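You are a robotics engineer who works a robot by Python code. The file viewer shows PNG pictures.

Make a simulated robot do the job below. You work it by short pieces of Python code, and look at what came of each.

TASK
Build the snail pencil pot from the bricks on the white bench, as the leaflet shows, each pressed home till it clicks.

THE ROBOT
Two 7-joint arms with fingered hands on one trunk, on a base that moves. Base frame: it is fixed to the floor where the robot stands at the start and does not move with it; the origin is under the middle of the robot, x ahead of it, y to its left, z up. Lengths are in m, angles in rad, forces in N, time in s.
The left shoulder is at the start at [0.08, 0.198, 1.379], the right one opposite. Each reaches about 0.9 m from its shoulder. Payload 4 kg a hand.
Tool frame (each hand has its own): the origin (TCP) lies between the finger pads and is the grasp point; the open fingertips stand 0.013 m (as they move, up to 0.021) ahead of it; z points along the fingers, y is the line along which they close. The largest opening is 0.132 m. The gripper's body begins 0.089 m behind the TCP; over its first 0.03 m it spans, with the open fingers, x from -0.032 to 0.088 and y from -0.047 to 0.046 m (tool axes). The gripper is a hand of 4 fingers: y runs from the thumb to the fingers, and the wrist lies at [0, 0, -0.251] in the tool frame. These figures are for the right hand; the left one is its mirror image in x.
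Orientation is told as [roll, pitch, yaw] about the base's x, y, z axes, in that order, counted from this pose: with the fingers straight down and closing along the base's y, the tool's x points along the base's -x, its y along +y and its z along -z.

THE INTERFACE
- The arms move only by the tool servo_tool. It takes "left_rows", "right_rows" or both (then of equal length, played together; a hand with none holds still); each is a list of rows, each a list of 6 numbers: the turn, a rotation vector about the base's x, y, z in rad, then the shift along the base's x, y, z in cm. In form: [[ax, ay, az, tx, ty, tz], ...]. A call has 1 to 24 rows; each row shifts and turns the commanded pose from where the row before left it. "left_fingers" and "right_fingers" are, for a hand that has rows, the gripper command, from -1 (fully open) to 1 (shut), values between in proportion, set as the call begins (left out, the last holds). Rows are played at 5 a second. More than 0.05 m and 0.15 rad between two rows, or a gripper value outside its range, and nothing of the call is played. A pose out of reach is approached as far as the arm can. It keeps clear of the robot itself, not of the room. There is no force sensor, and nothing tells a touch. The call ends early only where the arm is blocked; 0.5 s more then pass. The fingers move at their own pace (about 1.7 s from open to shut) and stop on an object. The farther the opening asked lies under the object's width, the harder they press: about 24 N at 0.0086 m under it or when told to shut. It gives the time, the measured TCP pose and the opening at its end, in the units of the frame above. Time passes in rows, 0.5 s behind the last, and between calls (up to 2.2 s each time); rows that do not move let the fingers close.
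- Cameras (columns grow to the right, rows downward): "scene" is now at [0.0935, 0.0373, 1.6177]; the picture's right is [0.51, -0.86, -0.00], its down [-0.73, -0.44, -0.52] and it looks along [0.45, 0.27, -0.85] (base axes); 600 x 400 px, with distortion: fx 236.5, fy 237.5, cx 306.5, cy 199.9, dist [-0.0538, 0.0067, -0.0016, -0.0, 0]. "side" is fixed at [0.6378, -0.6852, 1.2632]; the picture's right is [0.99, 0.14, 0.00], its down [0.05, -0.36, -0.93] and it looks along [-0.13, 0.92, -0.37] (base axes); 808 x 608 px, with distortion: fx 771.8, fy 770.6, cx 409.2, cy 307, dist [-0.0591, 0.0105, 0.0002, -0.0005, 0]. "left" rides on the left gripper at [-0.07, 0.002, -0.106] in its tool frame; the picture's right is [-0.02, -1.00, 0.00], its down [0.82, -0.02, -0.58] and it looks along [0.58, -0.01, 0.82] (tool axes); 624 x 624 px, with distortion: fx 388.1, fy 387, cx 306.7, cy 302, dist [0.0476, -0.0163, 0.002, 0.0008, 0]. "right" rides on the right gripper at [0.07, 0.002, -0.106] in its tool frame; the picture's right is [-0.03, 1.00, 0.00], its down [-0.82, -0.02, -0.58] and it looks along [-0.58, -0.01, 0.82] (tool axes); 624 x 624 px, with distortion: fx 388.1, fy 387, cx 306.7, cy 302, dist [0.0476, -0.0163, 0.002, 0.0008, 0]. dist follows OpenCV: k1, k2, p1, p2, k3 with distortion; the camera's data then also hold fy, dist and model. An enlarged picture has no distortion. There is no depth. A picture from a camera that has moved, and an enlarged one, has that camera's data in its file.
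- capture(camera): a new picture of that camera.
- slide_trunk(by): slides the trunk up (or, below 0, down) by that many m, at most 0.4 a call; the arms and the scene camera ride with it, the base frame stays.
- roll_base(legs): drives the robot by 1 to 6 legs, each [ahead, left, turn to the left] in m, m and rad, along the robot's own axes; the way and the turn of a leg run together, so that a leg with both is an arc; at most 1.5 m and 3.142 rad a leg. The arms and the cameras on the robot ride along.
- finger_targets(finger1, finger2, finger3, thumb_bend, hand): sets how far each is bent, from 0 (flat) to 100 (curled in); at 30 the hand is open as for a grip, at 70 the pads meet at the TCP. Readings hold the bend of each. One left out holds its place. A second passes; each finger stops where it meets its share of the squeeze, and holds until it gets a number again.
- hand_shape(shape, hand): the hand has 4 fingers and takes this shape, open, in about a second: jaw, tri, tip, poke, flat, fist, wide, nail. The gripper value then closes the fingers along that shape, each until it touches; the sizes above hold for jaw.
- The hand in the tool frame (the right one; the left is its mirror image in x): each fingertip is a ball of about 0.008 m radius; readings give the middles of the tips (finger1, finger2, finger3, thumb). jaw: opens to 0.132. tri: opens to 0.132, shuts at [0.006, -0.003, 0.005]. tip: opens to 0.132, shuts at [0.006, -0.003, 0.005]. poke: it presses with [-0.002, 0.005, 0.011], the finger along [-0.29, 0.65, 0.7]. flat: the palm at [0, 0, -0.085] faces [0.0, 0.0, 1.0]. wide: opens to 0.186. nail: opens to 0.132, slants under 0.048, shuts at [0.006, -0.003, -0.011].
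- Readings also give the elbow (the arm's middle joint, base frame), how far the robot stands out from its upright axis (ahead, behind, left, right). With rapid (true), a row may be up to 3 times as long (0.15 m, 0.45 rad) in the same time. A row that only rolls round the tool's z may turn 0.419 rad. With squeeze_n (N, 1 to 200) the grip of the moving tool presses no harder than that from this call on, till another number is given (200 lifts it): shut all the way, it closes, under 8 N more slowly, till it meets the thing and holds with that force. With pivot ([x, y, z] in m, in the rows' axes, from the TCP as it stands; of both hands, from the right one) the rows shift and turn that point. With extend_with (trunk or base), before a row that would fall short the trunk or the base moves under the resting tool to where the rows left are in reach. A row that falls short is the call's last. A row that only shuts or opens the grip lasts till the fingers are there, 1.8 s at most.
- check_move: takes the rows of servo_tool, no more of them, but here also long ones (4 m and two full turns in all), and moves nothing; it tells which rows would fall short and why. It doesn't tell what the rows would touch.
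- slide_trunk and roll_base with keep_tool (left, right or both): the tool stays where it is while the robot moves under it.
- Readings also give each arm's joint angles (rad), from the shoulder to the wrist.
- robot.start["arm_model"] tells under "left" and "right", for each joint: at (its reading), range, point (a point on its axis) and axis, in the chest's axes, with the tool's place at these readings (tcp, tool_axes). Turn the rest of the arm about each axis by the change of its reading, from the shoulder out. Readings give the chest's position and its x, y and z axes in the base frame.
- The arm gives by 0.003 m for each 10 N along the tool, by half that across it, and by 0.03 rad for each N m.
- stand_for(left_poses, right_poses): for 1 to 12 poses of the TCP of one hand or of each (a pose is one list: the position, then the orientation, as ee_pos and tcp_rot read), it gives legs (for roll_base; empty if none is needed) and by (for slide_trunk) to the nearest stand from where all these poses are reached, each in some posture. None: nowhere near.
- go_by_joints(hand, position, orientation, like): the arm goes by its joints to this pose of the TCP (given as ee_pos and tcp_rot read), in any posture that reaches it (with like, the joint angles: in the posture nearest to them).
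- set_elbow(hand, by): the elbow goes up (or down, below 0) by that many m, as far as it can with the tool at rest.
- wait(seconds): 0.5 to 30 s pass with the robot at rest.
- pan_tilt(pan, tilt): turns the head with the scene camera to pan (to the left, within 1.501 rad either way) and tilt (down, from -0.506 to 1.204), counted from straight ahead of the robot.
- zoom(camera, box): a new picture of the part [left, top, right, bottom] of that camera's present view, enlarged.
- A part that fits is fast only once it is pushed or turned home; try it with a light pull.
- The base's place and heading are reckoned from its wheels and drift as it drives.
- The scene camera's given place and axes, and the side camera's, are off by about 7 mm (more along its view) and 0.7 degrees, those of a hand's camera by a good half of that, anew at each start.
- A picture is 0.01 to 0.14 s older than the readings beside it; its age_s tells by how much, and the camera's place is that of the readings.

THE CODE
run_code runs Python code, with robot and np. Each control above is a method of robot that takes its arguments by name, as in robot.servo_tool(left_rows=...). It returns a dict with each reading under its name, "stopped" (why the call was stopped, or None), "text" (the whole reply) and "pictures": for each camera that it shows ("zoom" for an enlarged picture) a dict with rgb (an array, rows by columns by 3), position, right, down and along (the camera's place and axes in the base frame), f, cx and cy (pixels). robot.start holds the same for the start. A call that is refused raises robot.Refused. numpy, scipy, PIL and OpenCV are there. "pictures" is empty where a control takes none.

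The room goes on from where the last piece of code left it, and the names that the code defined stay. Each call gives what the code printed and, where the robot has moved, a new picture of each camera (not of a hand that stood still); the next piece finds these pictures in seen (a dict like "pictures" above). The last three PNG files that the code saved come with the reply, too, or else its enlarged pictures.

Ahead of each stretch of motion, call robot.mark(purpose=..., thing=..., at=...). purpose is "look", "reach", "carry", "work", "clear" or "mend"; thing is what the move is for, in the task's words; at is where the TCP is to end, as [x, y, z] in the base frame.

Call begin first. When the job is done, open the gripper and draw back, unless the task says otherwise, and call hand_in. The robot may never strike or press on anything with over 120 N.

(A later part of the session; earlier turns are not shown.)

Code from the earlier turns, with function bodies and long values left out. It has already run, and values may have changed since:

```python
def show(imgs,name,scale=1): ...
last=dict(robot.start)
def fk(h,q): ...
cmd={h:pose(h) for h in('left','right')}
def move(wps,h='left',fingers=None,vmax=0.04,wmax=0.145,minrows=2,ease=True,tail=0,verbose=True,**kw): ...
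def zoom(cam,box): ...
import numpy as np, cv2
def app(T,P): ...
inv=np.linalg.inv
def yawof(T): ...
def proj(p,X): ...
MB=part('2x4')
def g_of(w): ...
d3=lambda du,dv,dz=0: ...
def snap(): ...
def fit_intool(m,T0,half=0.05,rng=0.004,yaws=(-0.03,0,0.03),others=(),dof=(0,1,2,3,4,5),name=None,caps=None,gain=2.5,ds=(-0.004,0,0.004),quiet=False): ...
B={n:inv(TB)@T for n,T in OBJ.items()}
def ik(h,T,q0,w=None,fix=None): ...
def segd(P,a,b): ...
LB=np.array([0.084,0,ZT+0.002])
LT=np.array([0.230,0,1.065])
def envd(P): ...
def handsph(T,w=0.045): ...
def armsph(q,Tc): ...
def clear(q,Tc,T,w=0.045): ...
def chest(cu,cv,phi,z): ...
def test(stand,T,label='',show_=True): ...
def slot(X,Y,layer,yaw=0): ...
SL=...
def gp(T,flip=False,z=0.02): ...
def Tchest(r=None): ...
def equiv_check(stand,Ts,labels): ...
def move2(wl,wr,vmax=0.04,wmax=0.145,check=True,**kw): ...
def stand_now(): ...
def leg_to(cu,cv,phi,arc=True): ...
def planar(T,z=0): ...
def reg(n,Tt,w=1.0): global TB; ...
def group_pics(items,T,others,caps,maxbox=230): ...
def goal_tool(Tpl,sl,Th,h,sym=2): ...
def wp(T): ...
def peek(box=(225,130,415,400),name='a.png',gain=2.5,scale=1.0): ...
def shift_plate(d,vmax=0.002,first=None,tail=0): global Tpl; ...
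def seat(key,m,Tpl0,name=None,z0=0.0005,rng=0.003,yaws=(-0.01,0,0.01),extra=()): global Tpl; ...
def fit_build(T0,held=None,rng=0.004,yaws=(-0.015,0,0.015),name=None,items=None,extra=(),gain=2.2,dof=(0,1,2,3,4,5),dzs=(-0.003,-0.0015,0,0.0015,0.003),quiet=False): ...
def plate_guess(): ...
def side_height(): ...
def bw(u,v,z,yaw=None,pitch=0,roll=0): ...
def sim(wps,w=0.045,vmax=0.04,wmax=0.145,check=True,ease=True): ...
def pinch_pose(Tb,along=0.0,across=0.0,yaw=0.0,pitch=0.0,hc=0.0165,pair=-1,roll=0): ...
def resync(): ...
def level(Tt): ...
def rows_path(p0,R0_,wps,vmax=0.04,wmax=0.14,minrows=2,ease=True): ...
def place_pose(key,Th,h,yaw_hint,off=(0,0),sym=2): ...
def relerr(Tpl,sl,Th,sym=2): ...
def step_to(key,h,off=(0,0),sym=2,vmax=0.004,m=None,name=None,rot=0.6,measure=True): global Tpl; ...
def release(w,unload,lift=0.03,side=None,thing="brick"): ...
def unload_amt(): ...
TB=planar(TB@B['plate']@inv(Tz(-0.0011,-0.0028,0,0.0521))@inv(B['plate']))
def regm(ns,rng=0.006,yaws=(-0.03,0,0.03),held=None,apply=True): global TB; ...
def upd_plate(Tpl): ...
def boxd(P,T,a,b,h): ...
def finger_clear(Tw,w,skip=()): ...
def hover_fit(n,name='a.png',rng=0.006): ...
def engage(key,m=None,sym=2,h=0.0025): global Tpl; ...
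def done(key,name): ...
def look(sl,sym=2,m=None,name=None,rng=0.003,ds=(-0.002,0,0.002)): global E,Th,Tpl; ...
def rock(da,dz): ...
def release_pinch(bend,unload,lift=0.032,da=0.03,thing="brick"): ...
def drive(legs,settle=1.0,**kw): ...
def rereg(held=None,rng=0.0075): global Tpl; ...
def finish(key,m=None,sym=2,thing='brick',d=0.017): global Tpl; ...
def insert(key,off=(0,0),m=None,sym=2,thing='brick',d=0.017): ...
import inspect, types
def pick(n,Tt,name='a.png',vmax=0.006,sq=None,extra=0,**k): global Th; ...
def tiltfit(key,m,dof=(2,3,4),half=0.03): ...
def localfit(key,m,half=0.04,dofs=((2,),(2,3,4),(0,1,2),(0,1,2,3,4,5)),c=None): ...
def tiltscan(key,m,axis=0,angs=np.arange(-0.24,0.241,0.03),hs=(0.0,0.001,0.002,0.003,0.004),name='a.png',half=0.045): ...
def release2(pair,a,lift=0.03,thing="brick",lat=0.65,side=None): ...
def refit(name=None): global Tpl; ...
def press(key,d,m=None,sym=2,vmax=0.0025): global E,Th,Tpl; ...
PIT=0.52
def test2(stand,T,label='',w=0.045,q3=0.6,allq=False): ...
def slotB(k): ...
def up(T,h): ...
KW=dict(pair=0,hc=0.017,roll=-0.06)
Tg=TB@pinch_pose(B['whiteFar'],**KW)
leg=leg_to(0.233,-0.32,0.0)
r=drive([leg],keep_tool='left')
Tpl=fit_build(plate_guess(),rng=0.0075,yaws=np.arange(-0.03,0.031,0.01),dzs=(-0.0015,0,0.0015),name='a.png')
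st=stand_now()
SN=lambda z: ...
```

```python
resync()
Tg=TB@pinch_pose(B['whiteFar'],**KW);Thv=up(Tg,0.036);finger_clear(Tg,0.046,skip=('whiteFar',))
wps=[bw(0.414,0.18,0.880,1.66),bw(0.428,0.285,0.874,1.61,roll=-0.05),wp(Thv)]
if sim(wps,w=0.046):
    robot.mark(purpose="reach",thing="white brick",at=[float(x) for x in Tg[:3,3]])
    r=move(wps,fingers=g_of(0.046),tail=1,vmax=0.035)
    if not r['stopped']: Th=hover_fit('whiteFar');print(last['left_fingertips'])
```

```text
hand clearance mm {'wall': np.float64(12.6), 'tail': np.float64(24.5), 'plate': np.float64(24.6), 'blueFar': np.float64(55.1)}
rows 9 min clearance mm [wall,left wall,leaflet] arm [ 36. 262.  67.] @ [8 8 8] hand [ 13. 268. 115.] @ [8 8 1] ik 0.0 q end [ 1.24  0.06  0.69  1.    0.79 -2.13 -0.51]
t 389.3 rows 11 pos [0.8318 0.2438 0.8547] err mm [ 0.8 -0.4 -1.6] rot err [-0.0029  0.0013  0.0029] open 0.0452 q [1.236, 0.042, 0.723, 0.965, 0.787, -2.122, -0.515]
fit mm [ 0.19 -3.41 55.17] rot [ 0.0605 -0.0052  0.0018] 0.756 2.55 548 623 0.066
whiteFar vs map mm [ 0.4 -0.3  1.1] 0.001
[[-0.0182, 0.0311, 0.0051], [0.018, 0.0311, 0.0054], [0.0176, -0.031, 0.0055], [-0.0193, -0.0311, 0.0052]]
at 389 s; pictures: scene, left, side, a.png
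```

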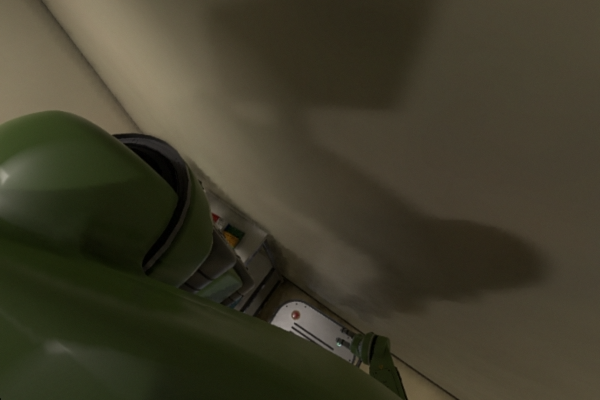

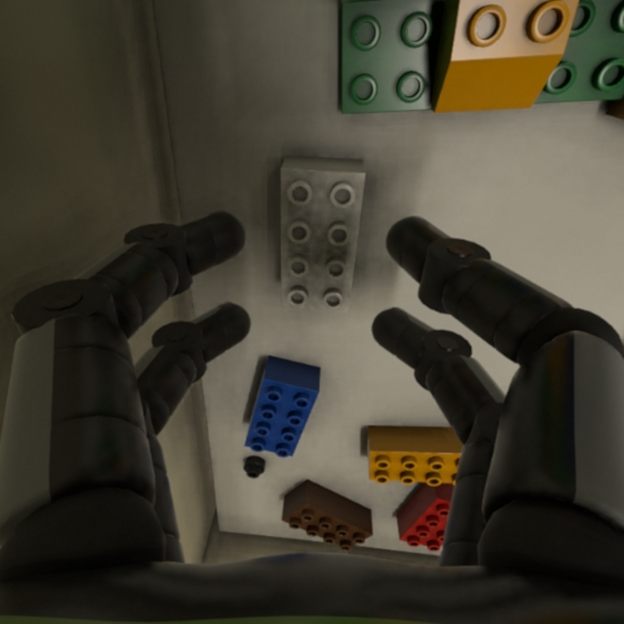

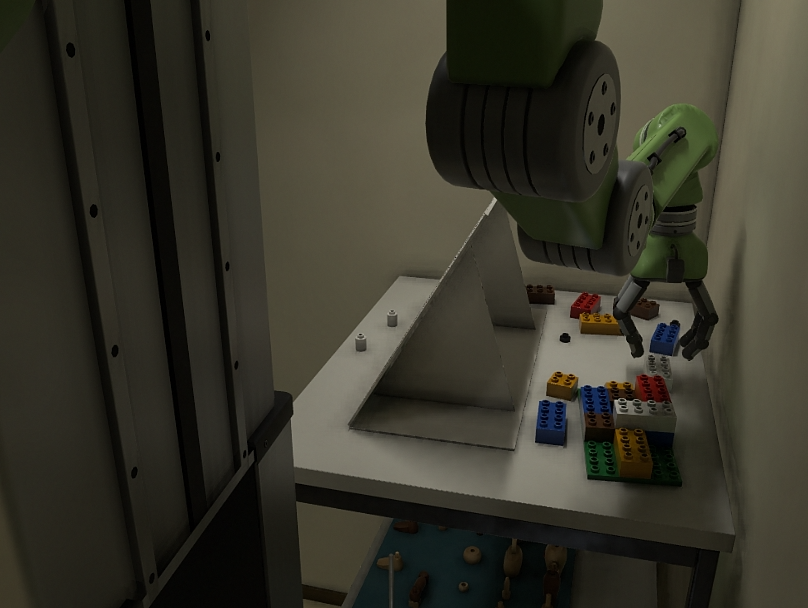

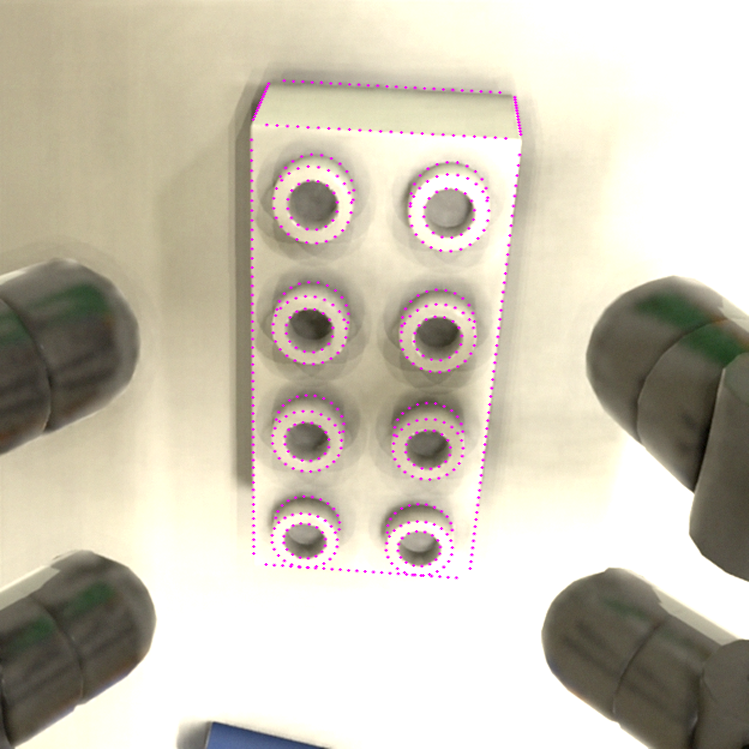

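```python
KW['hc']=0.0172
Th=pick('whiteFar',Th,**KW)
```

```text
t 391.0 rows 7 pos [0.8312 0.2442 0.8218] err mm [ 0.2 -0.2  0.7] rot err [-0.0049  0.0015  0.0049] open 0.0452 q [1.236, 0.075, 0.635, 0.937, 0.719, -1.998, -0.588]
grip 392.3 0.0269 [[-0.0177, 0.022, 0.0038], [0.018, 0.0216, 0.0055], [0.0172, -0.0203, 0.0055], [-0.0186, -0.019, 0.0043]] [62.0, 62.0, 63.0, 62.0] None
fit mm [ 0.73 -0.21 22.4 ] rot [ 0.0443  0.0055 -0.0237] 0.691 2.05 480 564 0.072
tips in part [[-18.8, -20.9, 19.7], [16.8, -21.5, 17.8], [17.0, 20.4, 15.9], [-18.8, 20.0, 17.3]]
at 392 s; pictures: scene, left, side, a.png
```

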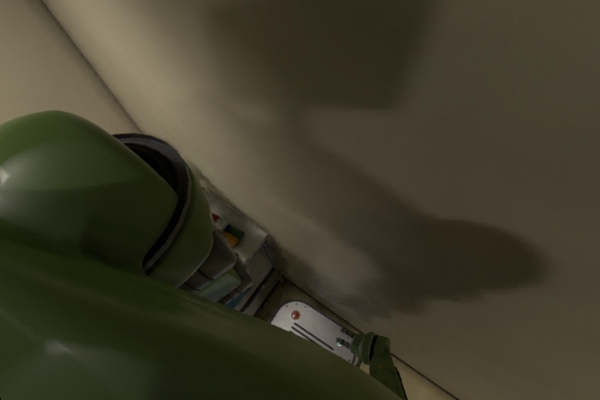

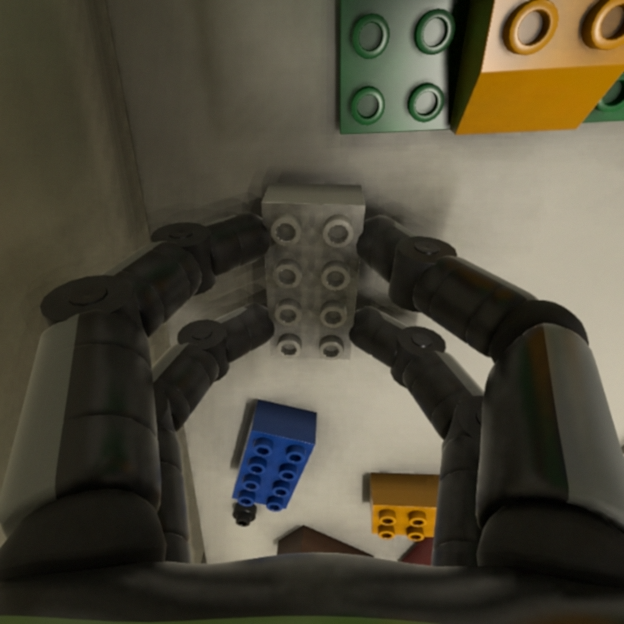

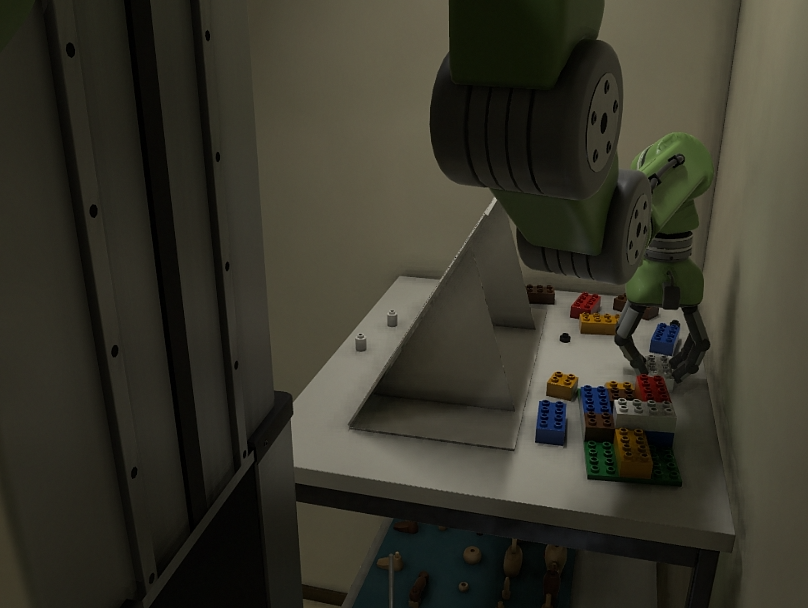

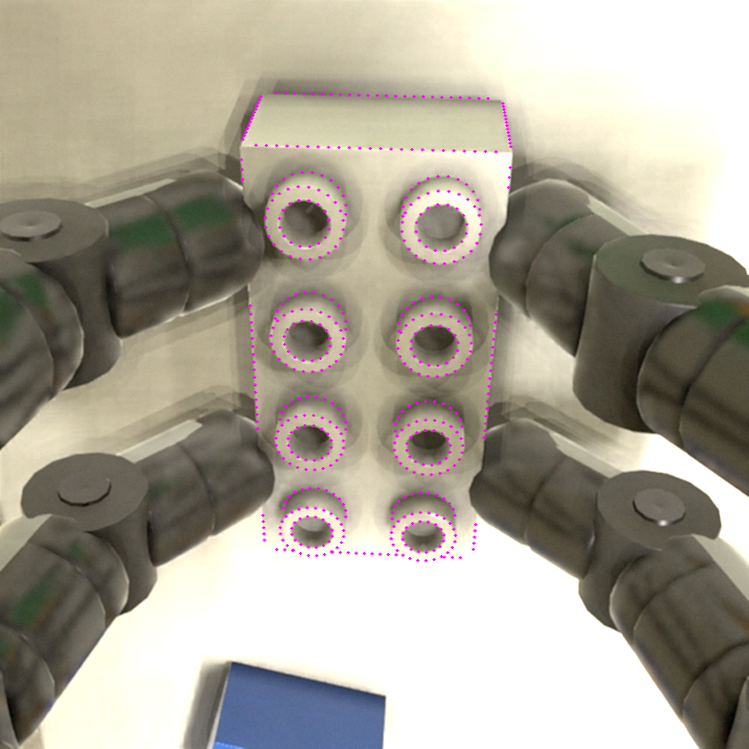

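```python
Tp=place_pose('h',Th,0.015,0.1,off=(0,-0.006));Tp0=place_pose('h',Th,0.0,0.1);pb=(inv(TB)@Tp)[:3,3];print(pb,yawof(inv(TB)@Tp));finger_clear(Tp0,0.042)
p,R=cmd['left']
wps=[(p+d3(-0.004,0,0.035),None),bw(0.40,0.28,0.876,0.9,roll=-0.045),(app(TB,[pb[0]-0.001,pb[1]+0.015,0.872]),Tp[:3,:3]),wp(Tp)]
if sim(wps,w=0.03):
    robot.mark(purpose="carry",thing="white brick",at=[float(x) for x in Tp0[:3,3]])
    r=move(wps,tail=1,vmax=0.03)
    if not r['stopped']:
        Tpl=plate_guess();look(SL['h'],2,MB,name='a.png',rng=0.005)
```

```text
[0.3672 0.2032 0.862 ] 0.09265358763114773
hand clearance mm {'tail': np.float64(3.1), 'e': np.float64(4.4), 'c': np.float64(5.9), 'f': np.float64(6.8)}
rows 16 min clearance mm [wall,left wall,leaflet] arm [ 37. 262.  52.] @ [ 0  0 10] hand [ 17. 268.  56.] @ [ 0  0 15] ik 0.0 q end [ 1.3  -0.3   0.72  1.45  0.96 -2.46 -1.88]
t 396.1 rows 17 pos [0.7497 0.1475 0.8632] err mm [-1.3 -2.3  1.2] rot err [0.0004 0.002  0.0046] open 0.0272 q [1.304, -0.33, 0.768, 1.422, 0.956, -2.45, -1.883]
build fit: moved mm [ 1.21 -1.48 -0.35] rot [-0.0048 -0.0023  0.0024] 2.29 4 2666 2829 0.086 
fit mm [ 0.87  0.19 21.71] rot [ 0.0441  0.0094 -0.0257] 1.034 1.95 545 562 0.061
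held vs slot (plate axes): mm [ 1.56 -5.75 17.26] rot [0.0066 0.0024 0.0044]
plate in bench [0.394  0.1559 0.798 ] tips in part [[-18.9, -20.5, 19.0], [16.7, -21.1, 17.0], [18.3, 20.1, 16.4], [-19.7, 20.9, 16.7]]
at 396 s; pictures: scene, left, side, a.png
```

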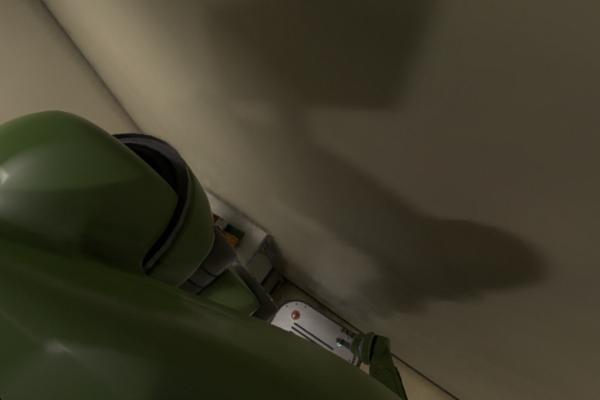

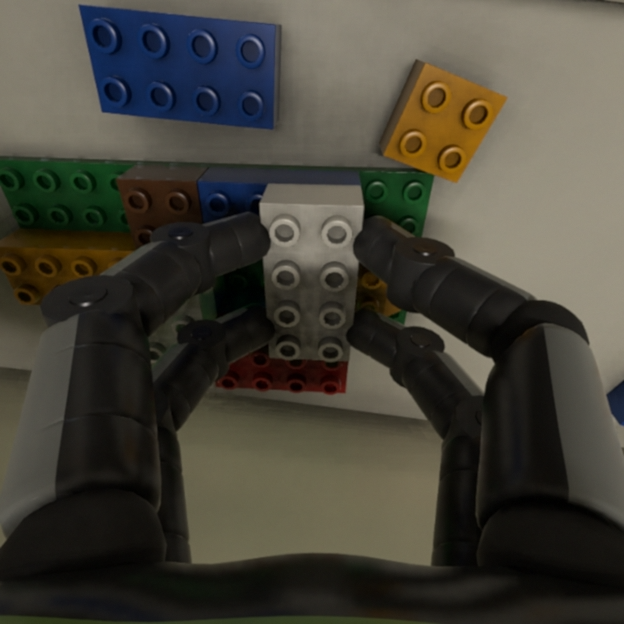

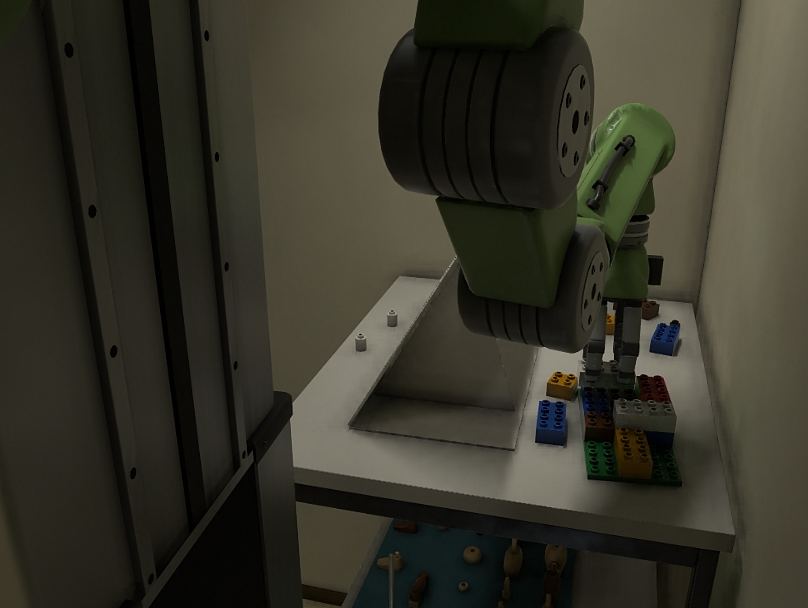

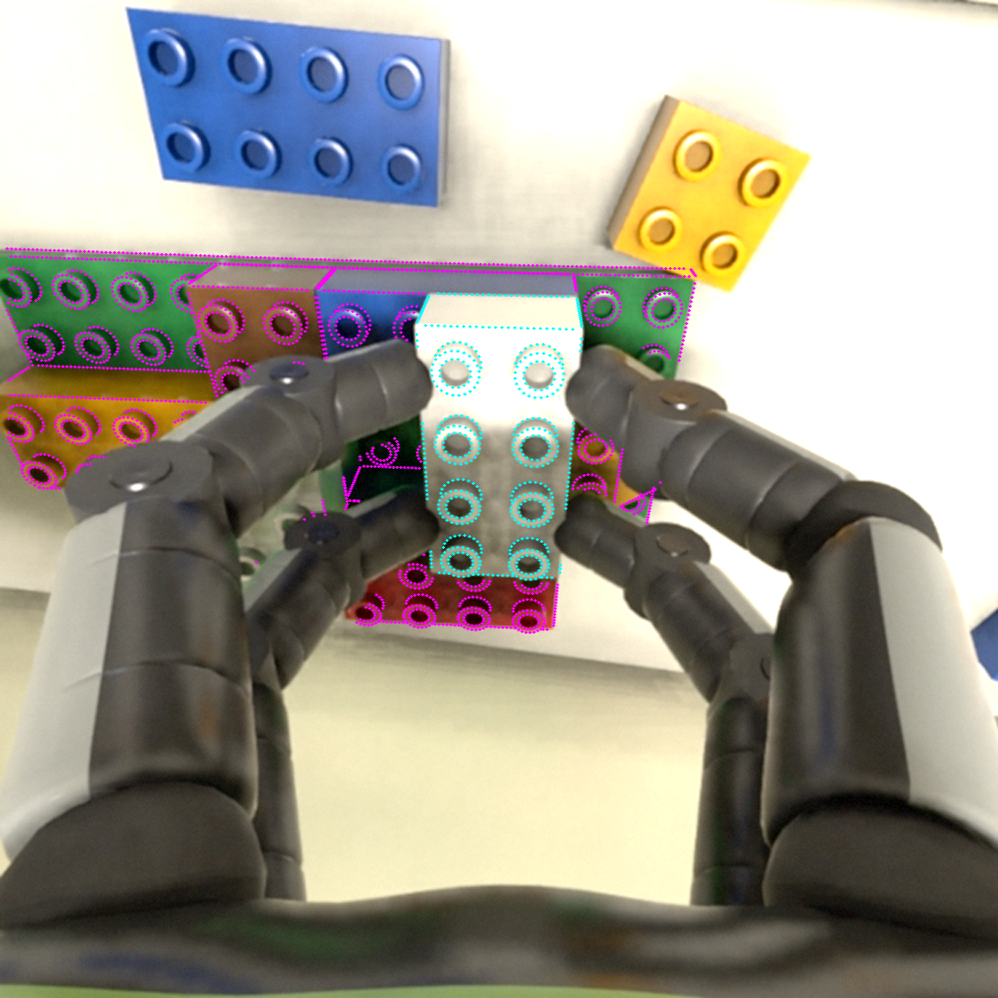

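```python
LAT=(0,0)
res=insert('h',off=(0,-0.0012),m=MB,thing="white brick",d=0.017)
print(res)
if res is not None: seat('h',MB,Tpl)
```

```text
plate at [0.394  0.1559] -1.4519 z 0.798
t 397.4 rows 5 pos [0.7548 0.1502 0.8523] err mm [-0.8 -1.1  1.1] rot err [ 0.0018 -0.004   0.0073] open 0.0273 q [1.295, -0.288, 0.693, 1.438, 0.932, -2.416, -1.901]
build fit: moved mm [-0.25  0.31  0.74] rot [-0.0054 -0.0001 -0.0034] 1.86 4 2419 2600 0.077 
fit mm [ 0.88  0.24 21.72] rot [ 0.0427  0.0101 -0.0253] 1.007 1.97 545 562 0.066
held vs slot (plate axes): mm [ 0.37 -1.83  5.67] rot [ 0.0087 -0.0003  0.0047]
plate in bench [0.3951 0.1576 0.7986] tips in part [[-18.9, -20.5, 19.0], [16.7, -21.1, 17.0], [18.3, 20.1, 16.4], [-19.7, 20.9, 16.8]]
t 398.1 rows 3 pos [0.7582 0.1512 0.8529] err mm [ 1.1 -0.4  1.8] rot err [ 0.0018 -0.002   0.0073] open 0.0273 q [1.29, -0.284, 0.693, 1.433, 0.93, -2.414, -1.895]
build fit: moved mm [ 0.56 -0.51 -0.66] rot [ 0.0006 -0.0016  0.0001] 1.81 4 2488 2642 0.083 
fit mm [ 0.75  0.19 21.58] rot [ 0.0407  0.0067 -0.025 ] 1.03 1.84 550 563 0.063
held vs slot (plate axes): mm [-0.52  0.14  6.5 ] rot [ 0.0046 -0.0007  0.0042]
plate in bench [0.3962 0.158  0.7986] tips in part [[-18.9, -20.6, 18.8], [16.8, -21.2, 16.8], [18.4, 20.0, 16.3], [-19.6, 20.8, 16.6]]
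t 399.2 rows 5 pos [0.7567 0.1506 0.8495] err mm [-0.3 -0.5  2.4] rot err [ 0.0018 -0.002   0.0083] open 0.0273 q [1.292, -0.281, 0.684, 1.433, 0.92, -2.4, -1.906]
build fit: moved mm [-0.04  0.19 -0.06] rot [ 0.0001 -0.0003  0.0038] 1.9 4 2417 2597 0.08 
fit mm [ 0.74  0.25 21.53] rot [ 0.038   0.0051 -0.0242] 1.026 1.96 548 563 0.065
held vs slot (plate axes): mm [0.02 0.01 3.63] rot [ 0.0029 -0.0031 -0.0005]
plate in bench [0.3951 0.1578 0.7981] tips in part [[-18.9, -20.6, 18.6], [16.8, -21.1, 16.7], [18.3, 20.0, 16.4], [-19.7, 20.8, 16.6]]
plate at [0.3951 0.1578] -1.4477 z 0.7981
t 400.9 rows 8 pos [0.7577 0.1509 0.845 ] err mm [ 0.7 -0.2 14.9] rot err [ 0.0078 -0.0033  0.0042] open 0.0288 q [1.29, -0.264, 0.656, 1.424, 0.892, -2.365, -1.934]
build fit: moved mm [-0.1   0.9   0.35] rot [-0.0042 -0.0014 -0.0012] 1.64 4 2303 2484 0.076 
h fit [-0.13  0.04  0.16] [ 0.      0.0026 -0.0006] 1.06 528 544 0.051
corner heights [0.25 0.08 0.25 0.08]
held vs slot (plate axes): mm [-0.04 -0.13  0.16] rot [-0.0026  0.     -0.0006]
tips in slot [[-18.9, -20.2, 17.1], [17.2, -20.4, 16.4], [18.5, 20.3, 15.0], [-19.5, 21.2, 15.1]]
0.0001613232406945421
build fit: moved mm [-0.01 -0.01  0.01] rot [-0.0001  0.0001 -0.0001] 1.94 4 2286 2454 0.079 
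h height mm 0.03 (res 0.057 ) free fit [-0.14  0.03  0.16] [-0.0002  0.0026 -0.0006] 528 544 0.051
at 401 s; pictures: scene, left, side, a.png
```

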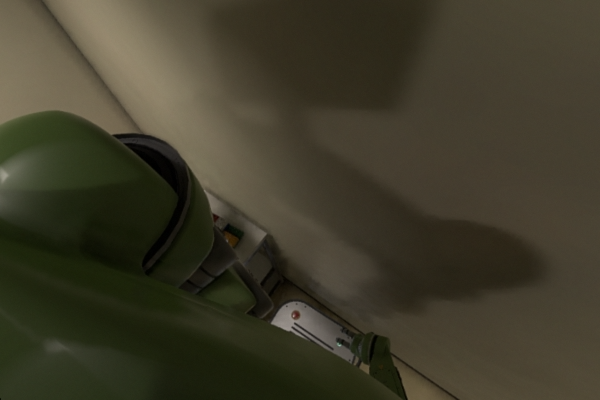

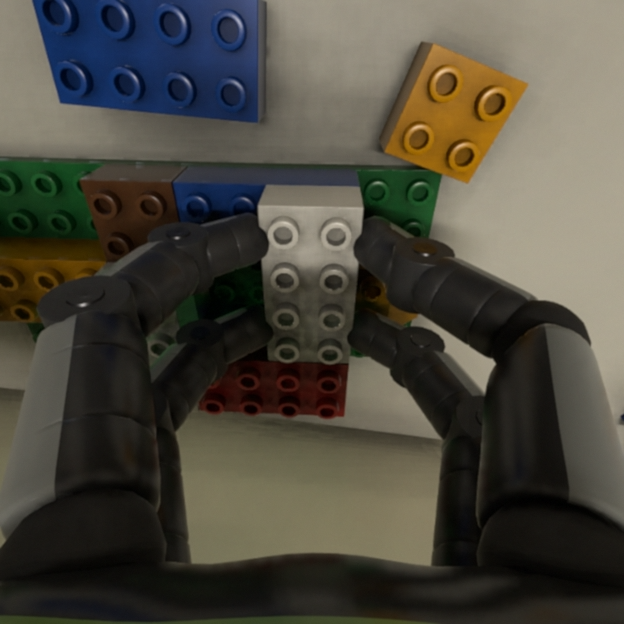

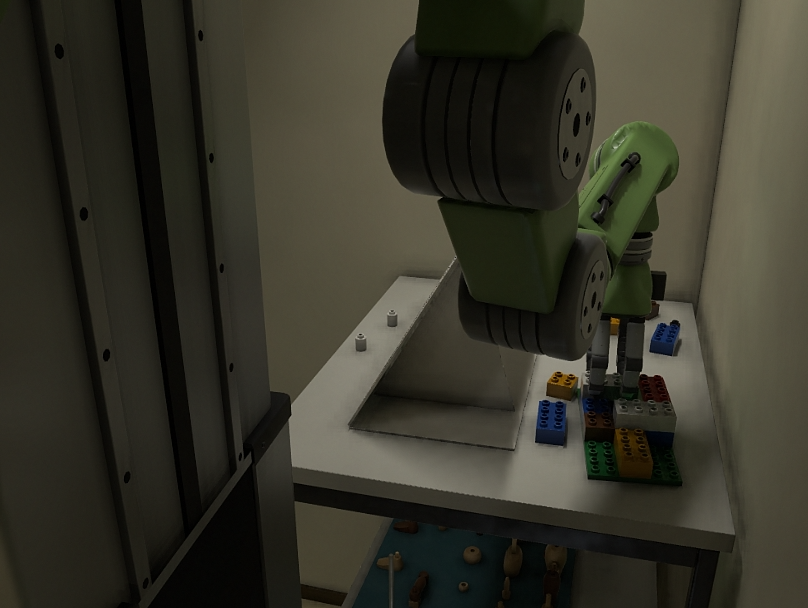

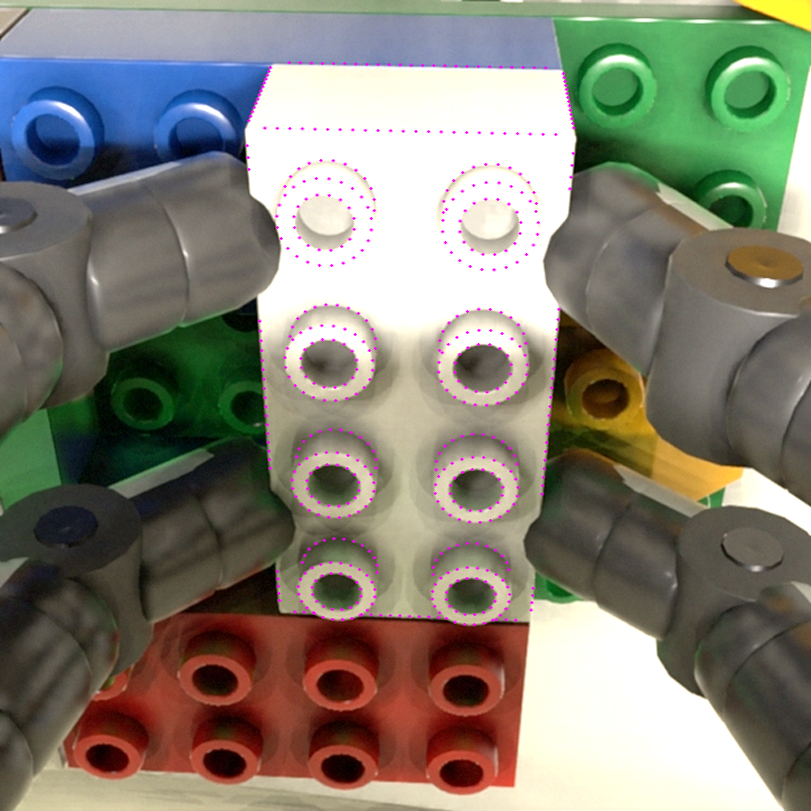

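```python
release2(0,0.029,lift=0.034,thing="white brick");done('h','whiteFar')
refit()
for rl in(0,0.06):
    KG=dict(along=-0.0135,pitch=PIT,hc=0.017,roll=rl)
    Tb=pinch_pose(B['redFar'],**KG);print(rl,Tb[:3,3],app(Tb,[0,0,-0.251]));finger_clear(TB@Tb,0.048,skip=('redFar',))
    for z in(1.33,1.31):test2(SN(z),Tb,'redFar',q3=0.5)
    Tb2=pinch_pose(slotB('g'),**KG);test2(SN(1.42),Tb2,'g',q3=1.0)
print(Tchest()[2,3])
```

```text
grip 404.0 0.0412 [[-0.0177, 0.0296, 0.0048], [0.0193, 0.029, 0.0051], [0.0176, -0.0292, 0.0065], [-0.0192, -0.0293, 0.0062]] [57.0, 57.0, 57.0, 58.0] None
t 405.5 rows 6 pos [0.7565 0.1498 0.8807] err mm [-0.6 -1.2  2.6] rot err [-0.0032 -0.0018  0.0073] open 0.041 q [1.292, -0.326, 0.813, 1.412, 1.023, -2.536, -1.805]
build fit: moved mm [ 1.28 -0.74  1.63] rot [-0.0039 -0.0032 -0.0005] 2.68 4 4898 5175 0.084 
plate at [0.3946 0.1564] -1.4482 z 0.7999
0 [0.3303 0.5219 0.8286] [0.3044 0.3999 1.0464]
hand clearance mm {'brownFarR': np.float64(10.7), 'yelA': np.float64(11.0), 'brownFarL': np.float64(16.1), 'leaflet': np.float64(41.6)}
redFar       r=0.54 D=0.606 err=0 q [ 1.49  0.47  0.5   0.49  0.41 -1.12 -1.49] arm [140. 169.  12.] hand [117.  68.  42.]
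redFar       r=0.54 D=0.596 err=0 q [ 1.49  0.45  0.5   0.6   0.44 -1.22 -1.45] arm [140. 169.   5.] hand [117.  68.  42.]
g            r=0.42 D=0.541 err=0 q [ 1.38 -0.15  1.    0.52  1.03 -2.38  2.73] arm [108. 292.  48.] hand [ 83. 323.  54.]
0.06 [0.3311 0.5218 0.8286] [0.318  0.3971 1.046 ]
hand clearance mm {'brownFarR': np.float64(9.3), 'yelA': np.float64(9.6), 'brownFarL': np.float64(18.5), 'leaflet': np.float64(47.2)}
redFar       r=0.53 D=0.604 err=0 q [ 1.47  0.46  0.5   0.52  0.33 -1.11 -1.46] arm [137. 172.  20.] hand [114.  68.  47.]
redFar       r=0.53 D=0.595 err=0 q [ 1.47  0.44  0.5   0.62  0.36 -1.21 -1.42] arm [137. 172.   9.] hand [114.  68.  47.]
g            r=0.41 D=0.539 err=0 q [ 1.41 -0.17  1.    0.54  1.06 -2.38  2.68] arm [121. 294.  41.] hand [ 87. 323.  51.]
1.3573
at 406 s; pictures: scene, left, side, 966_zoom.png, 967_zoom.png, 968_zoom.png
```

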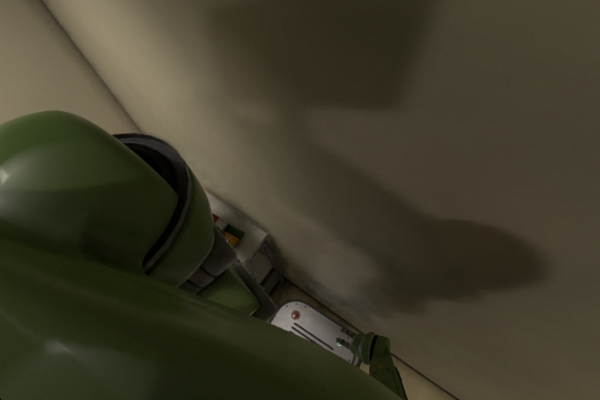

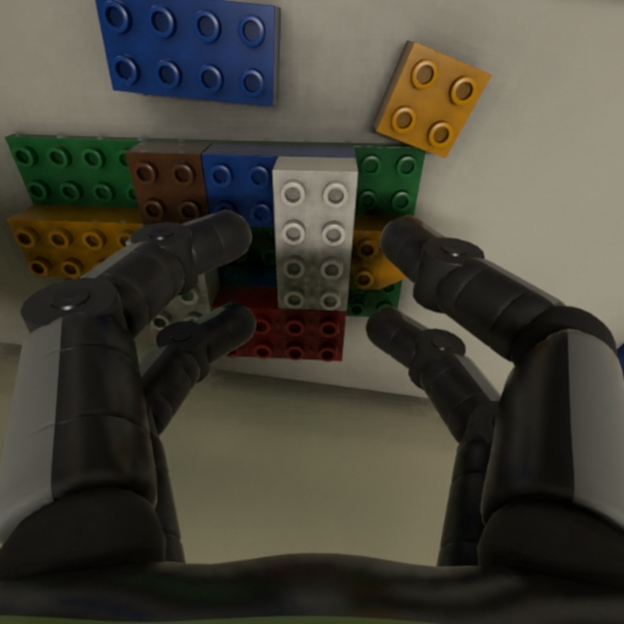

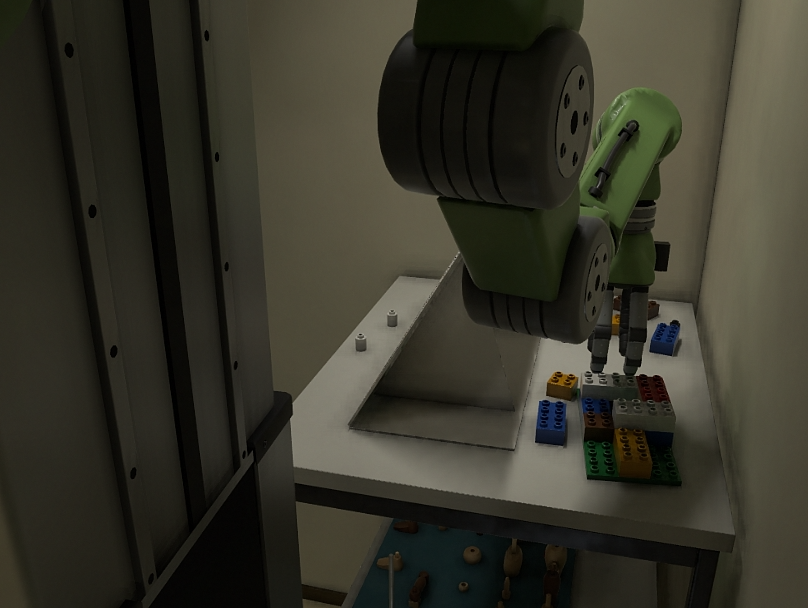

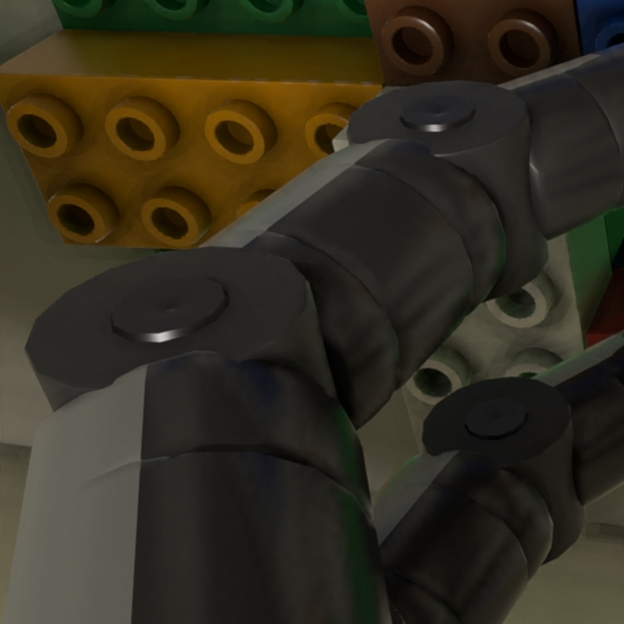

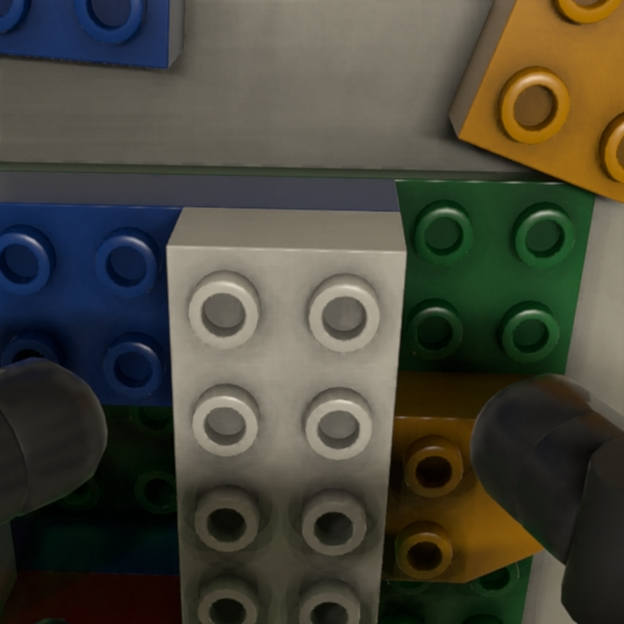

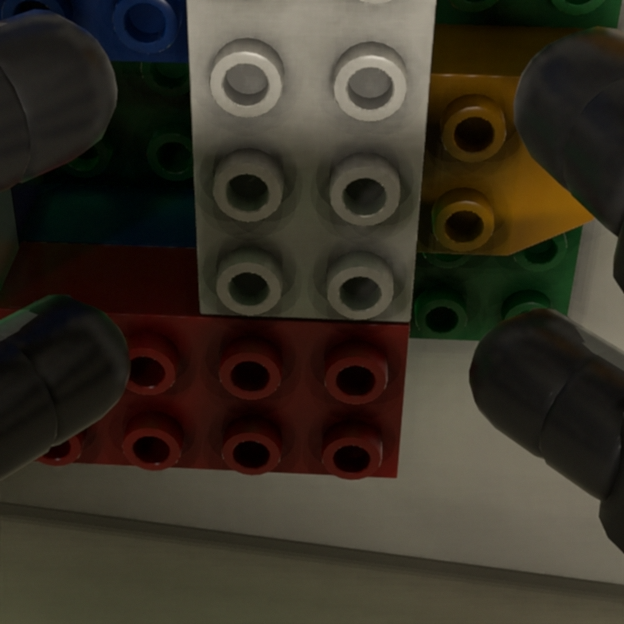

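```python
resync();KG=dict(along=-0.0135,pitch=PIT,hc=0.0172,roll=0.06)
Tg=TB@pinch_pose(B['redFar'],**KG);Thv=up(Tg,0.038)
wps=[bw(0.37,0.30,0.888,0.85,pitch=0.12),bw(0.352,0.43,0.882,1.3,pitch=0.4,roll=0.05),wp(Thv)]
ok=sim(wps+[wp(Tg)],w=0.048)
if ok:
    robot.mark(purpose="reach",thing="red brick",at=[float(x) for x in Tg[:3,3]])
    r=move(wps,fingers=g_of(0.048),tail=2,vmax=0.035)
    if not r['stopped']: Th=hover_fit('redFar');print(last['left_fingertips'],Tchest()[2,3])
```

```text
rows 16 min clearance mm [wall,left wall,leaflet] arm [ 83. 172.  20.] @ [ 0 12 11] hand [81. 67. 43.] @ [ 5 12 10] ik 0.0 q end [ 1.47  0.56  0.18  0.72  0.33 -1.1  -1.47]
t 410.1 rows 18 pos [0.7569 0.471  0.8666] err mm [ 0.2  0.5 -0.2] rot err [-0.0013 -0.0005 -0.0004] open 0.0468 q [1.471, 0.487, 0.304, 0.794, 0.382, -1.25, -1.414]
fit mm [-34.22   3.44  57.51] rot [-0.0589 -0.521  -0.016 ] 0.871 3.36 590 605 0.058
redFar vs map mm [ 0.1 -1.   1.3] -0.0
[[-0.0184, 0.0325, 0.0047], [0.0177, 0.0319, 0.0054], [0.018, -0.0311, 0.0068], [-0.0191, -0.0326, 0.0067]] 1.3571
at 410 s; pictures: scene, left, side, a.png
```

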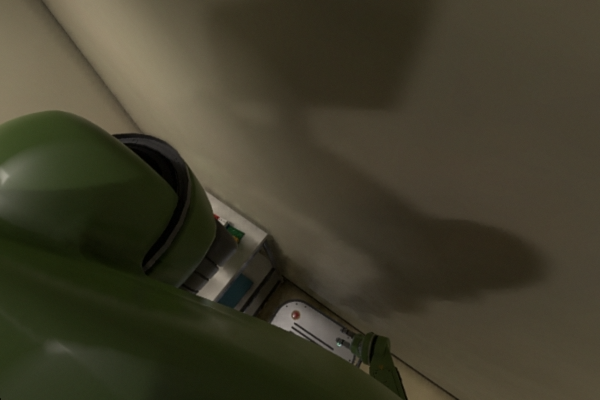

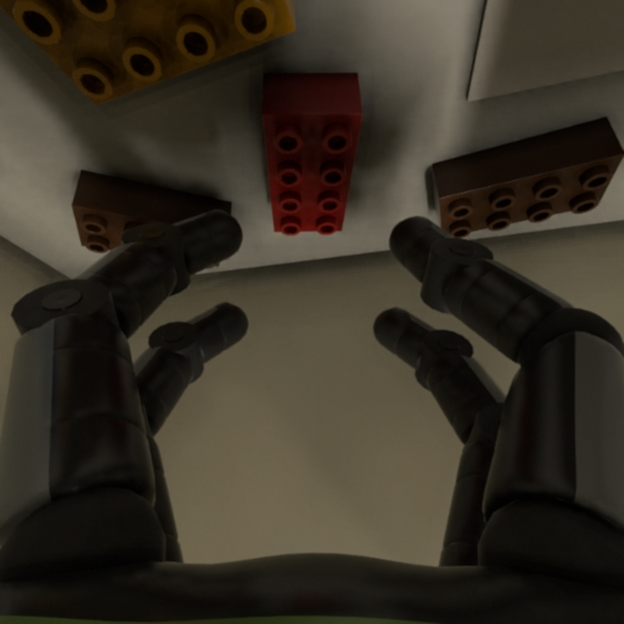

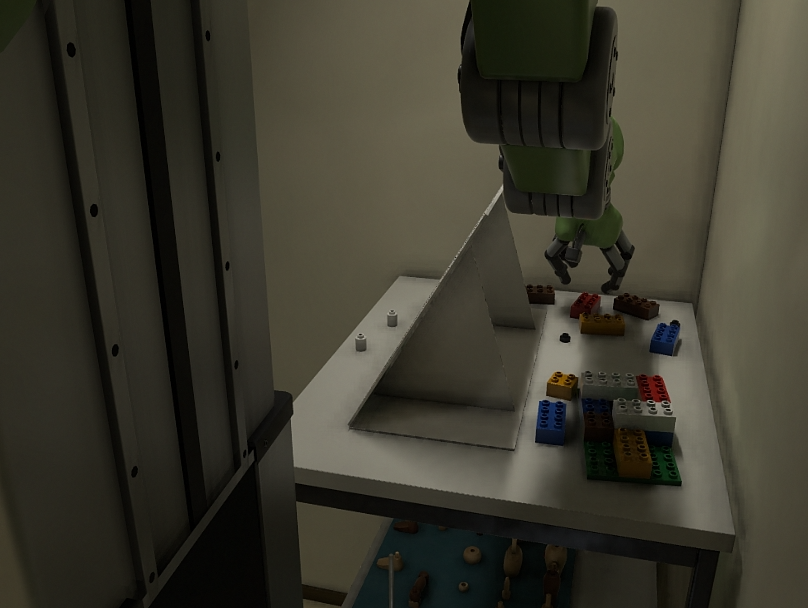

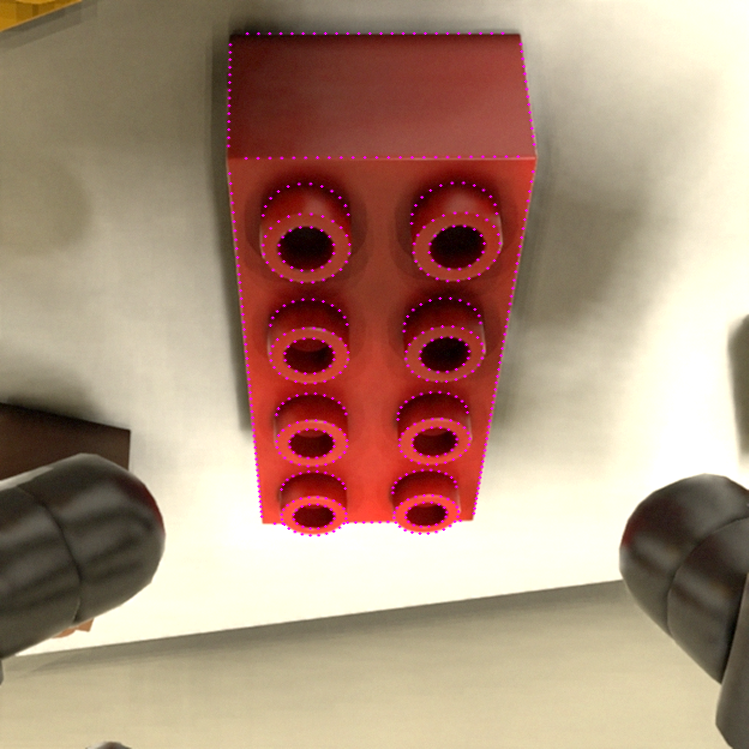

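```python
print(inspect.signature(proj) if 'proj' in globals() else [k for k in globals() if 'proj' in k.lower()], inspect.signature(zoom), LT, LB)
def cyl_pts(c,ax,r,hw,n=36):
    ax=ax/np.linalg.norm(ax);e1=np.cross(ax,[0,0,1]);e1/=np.linalg.norm(e1);e2=np.cross(ax,e1);t=np.linspace(0,2*np.pi,n,endpoint=False)
    ring=np.outer(np.cos(t),e1)*r+np.outer(np.sin(t),e2)*r
    return np.vstack([c+ring+ax*s for s in(-hw,hw)])
def elbow_gap(q,Tc,r=0.053,hw=0.055):
    p,R,pts,ax=fk('left',q);P=app(Tc,cyl_pts(pts[3],ax[3],r,hw,72));return envd(P)[:,2].min(),app(Tc,pts[3])
q=np.array(last['left_joint angles']);Tc=Tchest()
print(elbow_gap(q,inv(TB)@Tc))
q2,_=ik('left',inv(Tc)@Tg,q);print(q2,elbow_gap(q2,inv(TB)@Tc))
z=zoom('side',(440,110,640,260));p,R,pts,ax=fk('left',q)
P=np.vstack([app(Tc,cyl_pts(pts[3],ax[3],0.053,0.055)),app(TB,np.array([[0.23,v,1.065] for v in np.linspace(0.094,0.515,22)]))])
d=P-np.array(z['position']);uv=np.stack([d@z['right'],d@z['down']],1)/(d@np.array(z['along']))[:,None]*z['f']+[z['cx'],z['cy']]
im=np.clip(255*(z['rgb']/255.*2)**0.8,0,255).astype(np.uint8).copy()
for u_,v_ in uv:cv2.circle(im,(int(u_),int(v_)),2,(255,0,255),-1)
show(im,'b.png')
```

```text
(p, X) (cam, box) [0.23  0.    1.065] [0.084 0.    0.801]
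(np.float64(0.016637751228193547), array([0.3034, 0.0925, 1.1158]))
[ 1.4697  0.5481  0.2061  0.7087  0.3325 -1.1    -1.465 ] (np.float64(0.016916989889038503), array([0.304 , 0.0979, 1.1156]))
at 410 s; pictures: b.png
```

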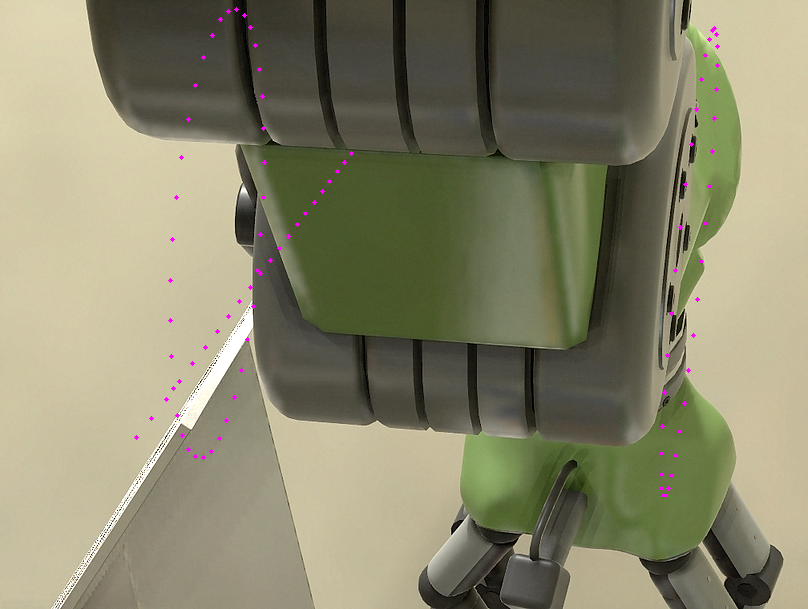

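```python
Th=pick('redFar',Th,extra=1.2,**KG)
```

```text
t 412.1 rows 8 pos [0.7566 0.4701 0.83  ] err mm [0.3 0.4 0.1] rot err [-0.0016 -0.0014 -0.0002] open 0.0468 q [1.47, 0.541, 0.213, 0.714, 0.337, -1.107, -1.464]
grip 413.4 0.0229 [[-0.0182, 0.0247, 0.005], [0.0176, 0.0172, 0.0047], [0.0169, -0.0124, 0.0057], [-0.0184, -0.0222, 0.0055]] [60.0, 65.0, 67.0, 63.0] None
[[-0.0179, 0.0252, 0.0043], [0.0182, 0.0055, 0.0039], [0.0176, -0.0044, 0.0043], [-0.0195, -0.0166, 0.0037]] [61.0, 71.0, 72.0, 63.0]
fit mm [-14.71   3.33  25.83] rot [-0.0376 -0.5397 -0.0246] 0.873 2.41 489 512 0.061
tips in part [[-14.1, -22.4, 15.9], [16.9, -3.9, 35.6], [16.7, 6.0, 35.4], [-15.2, 19.4, 17.4]]
at 415 s; pictures: scene, left, side, a.png
```

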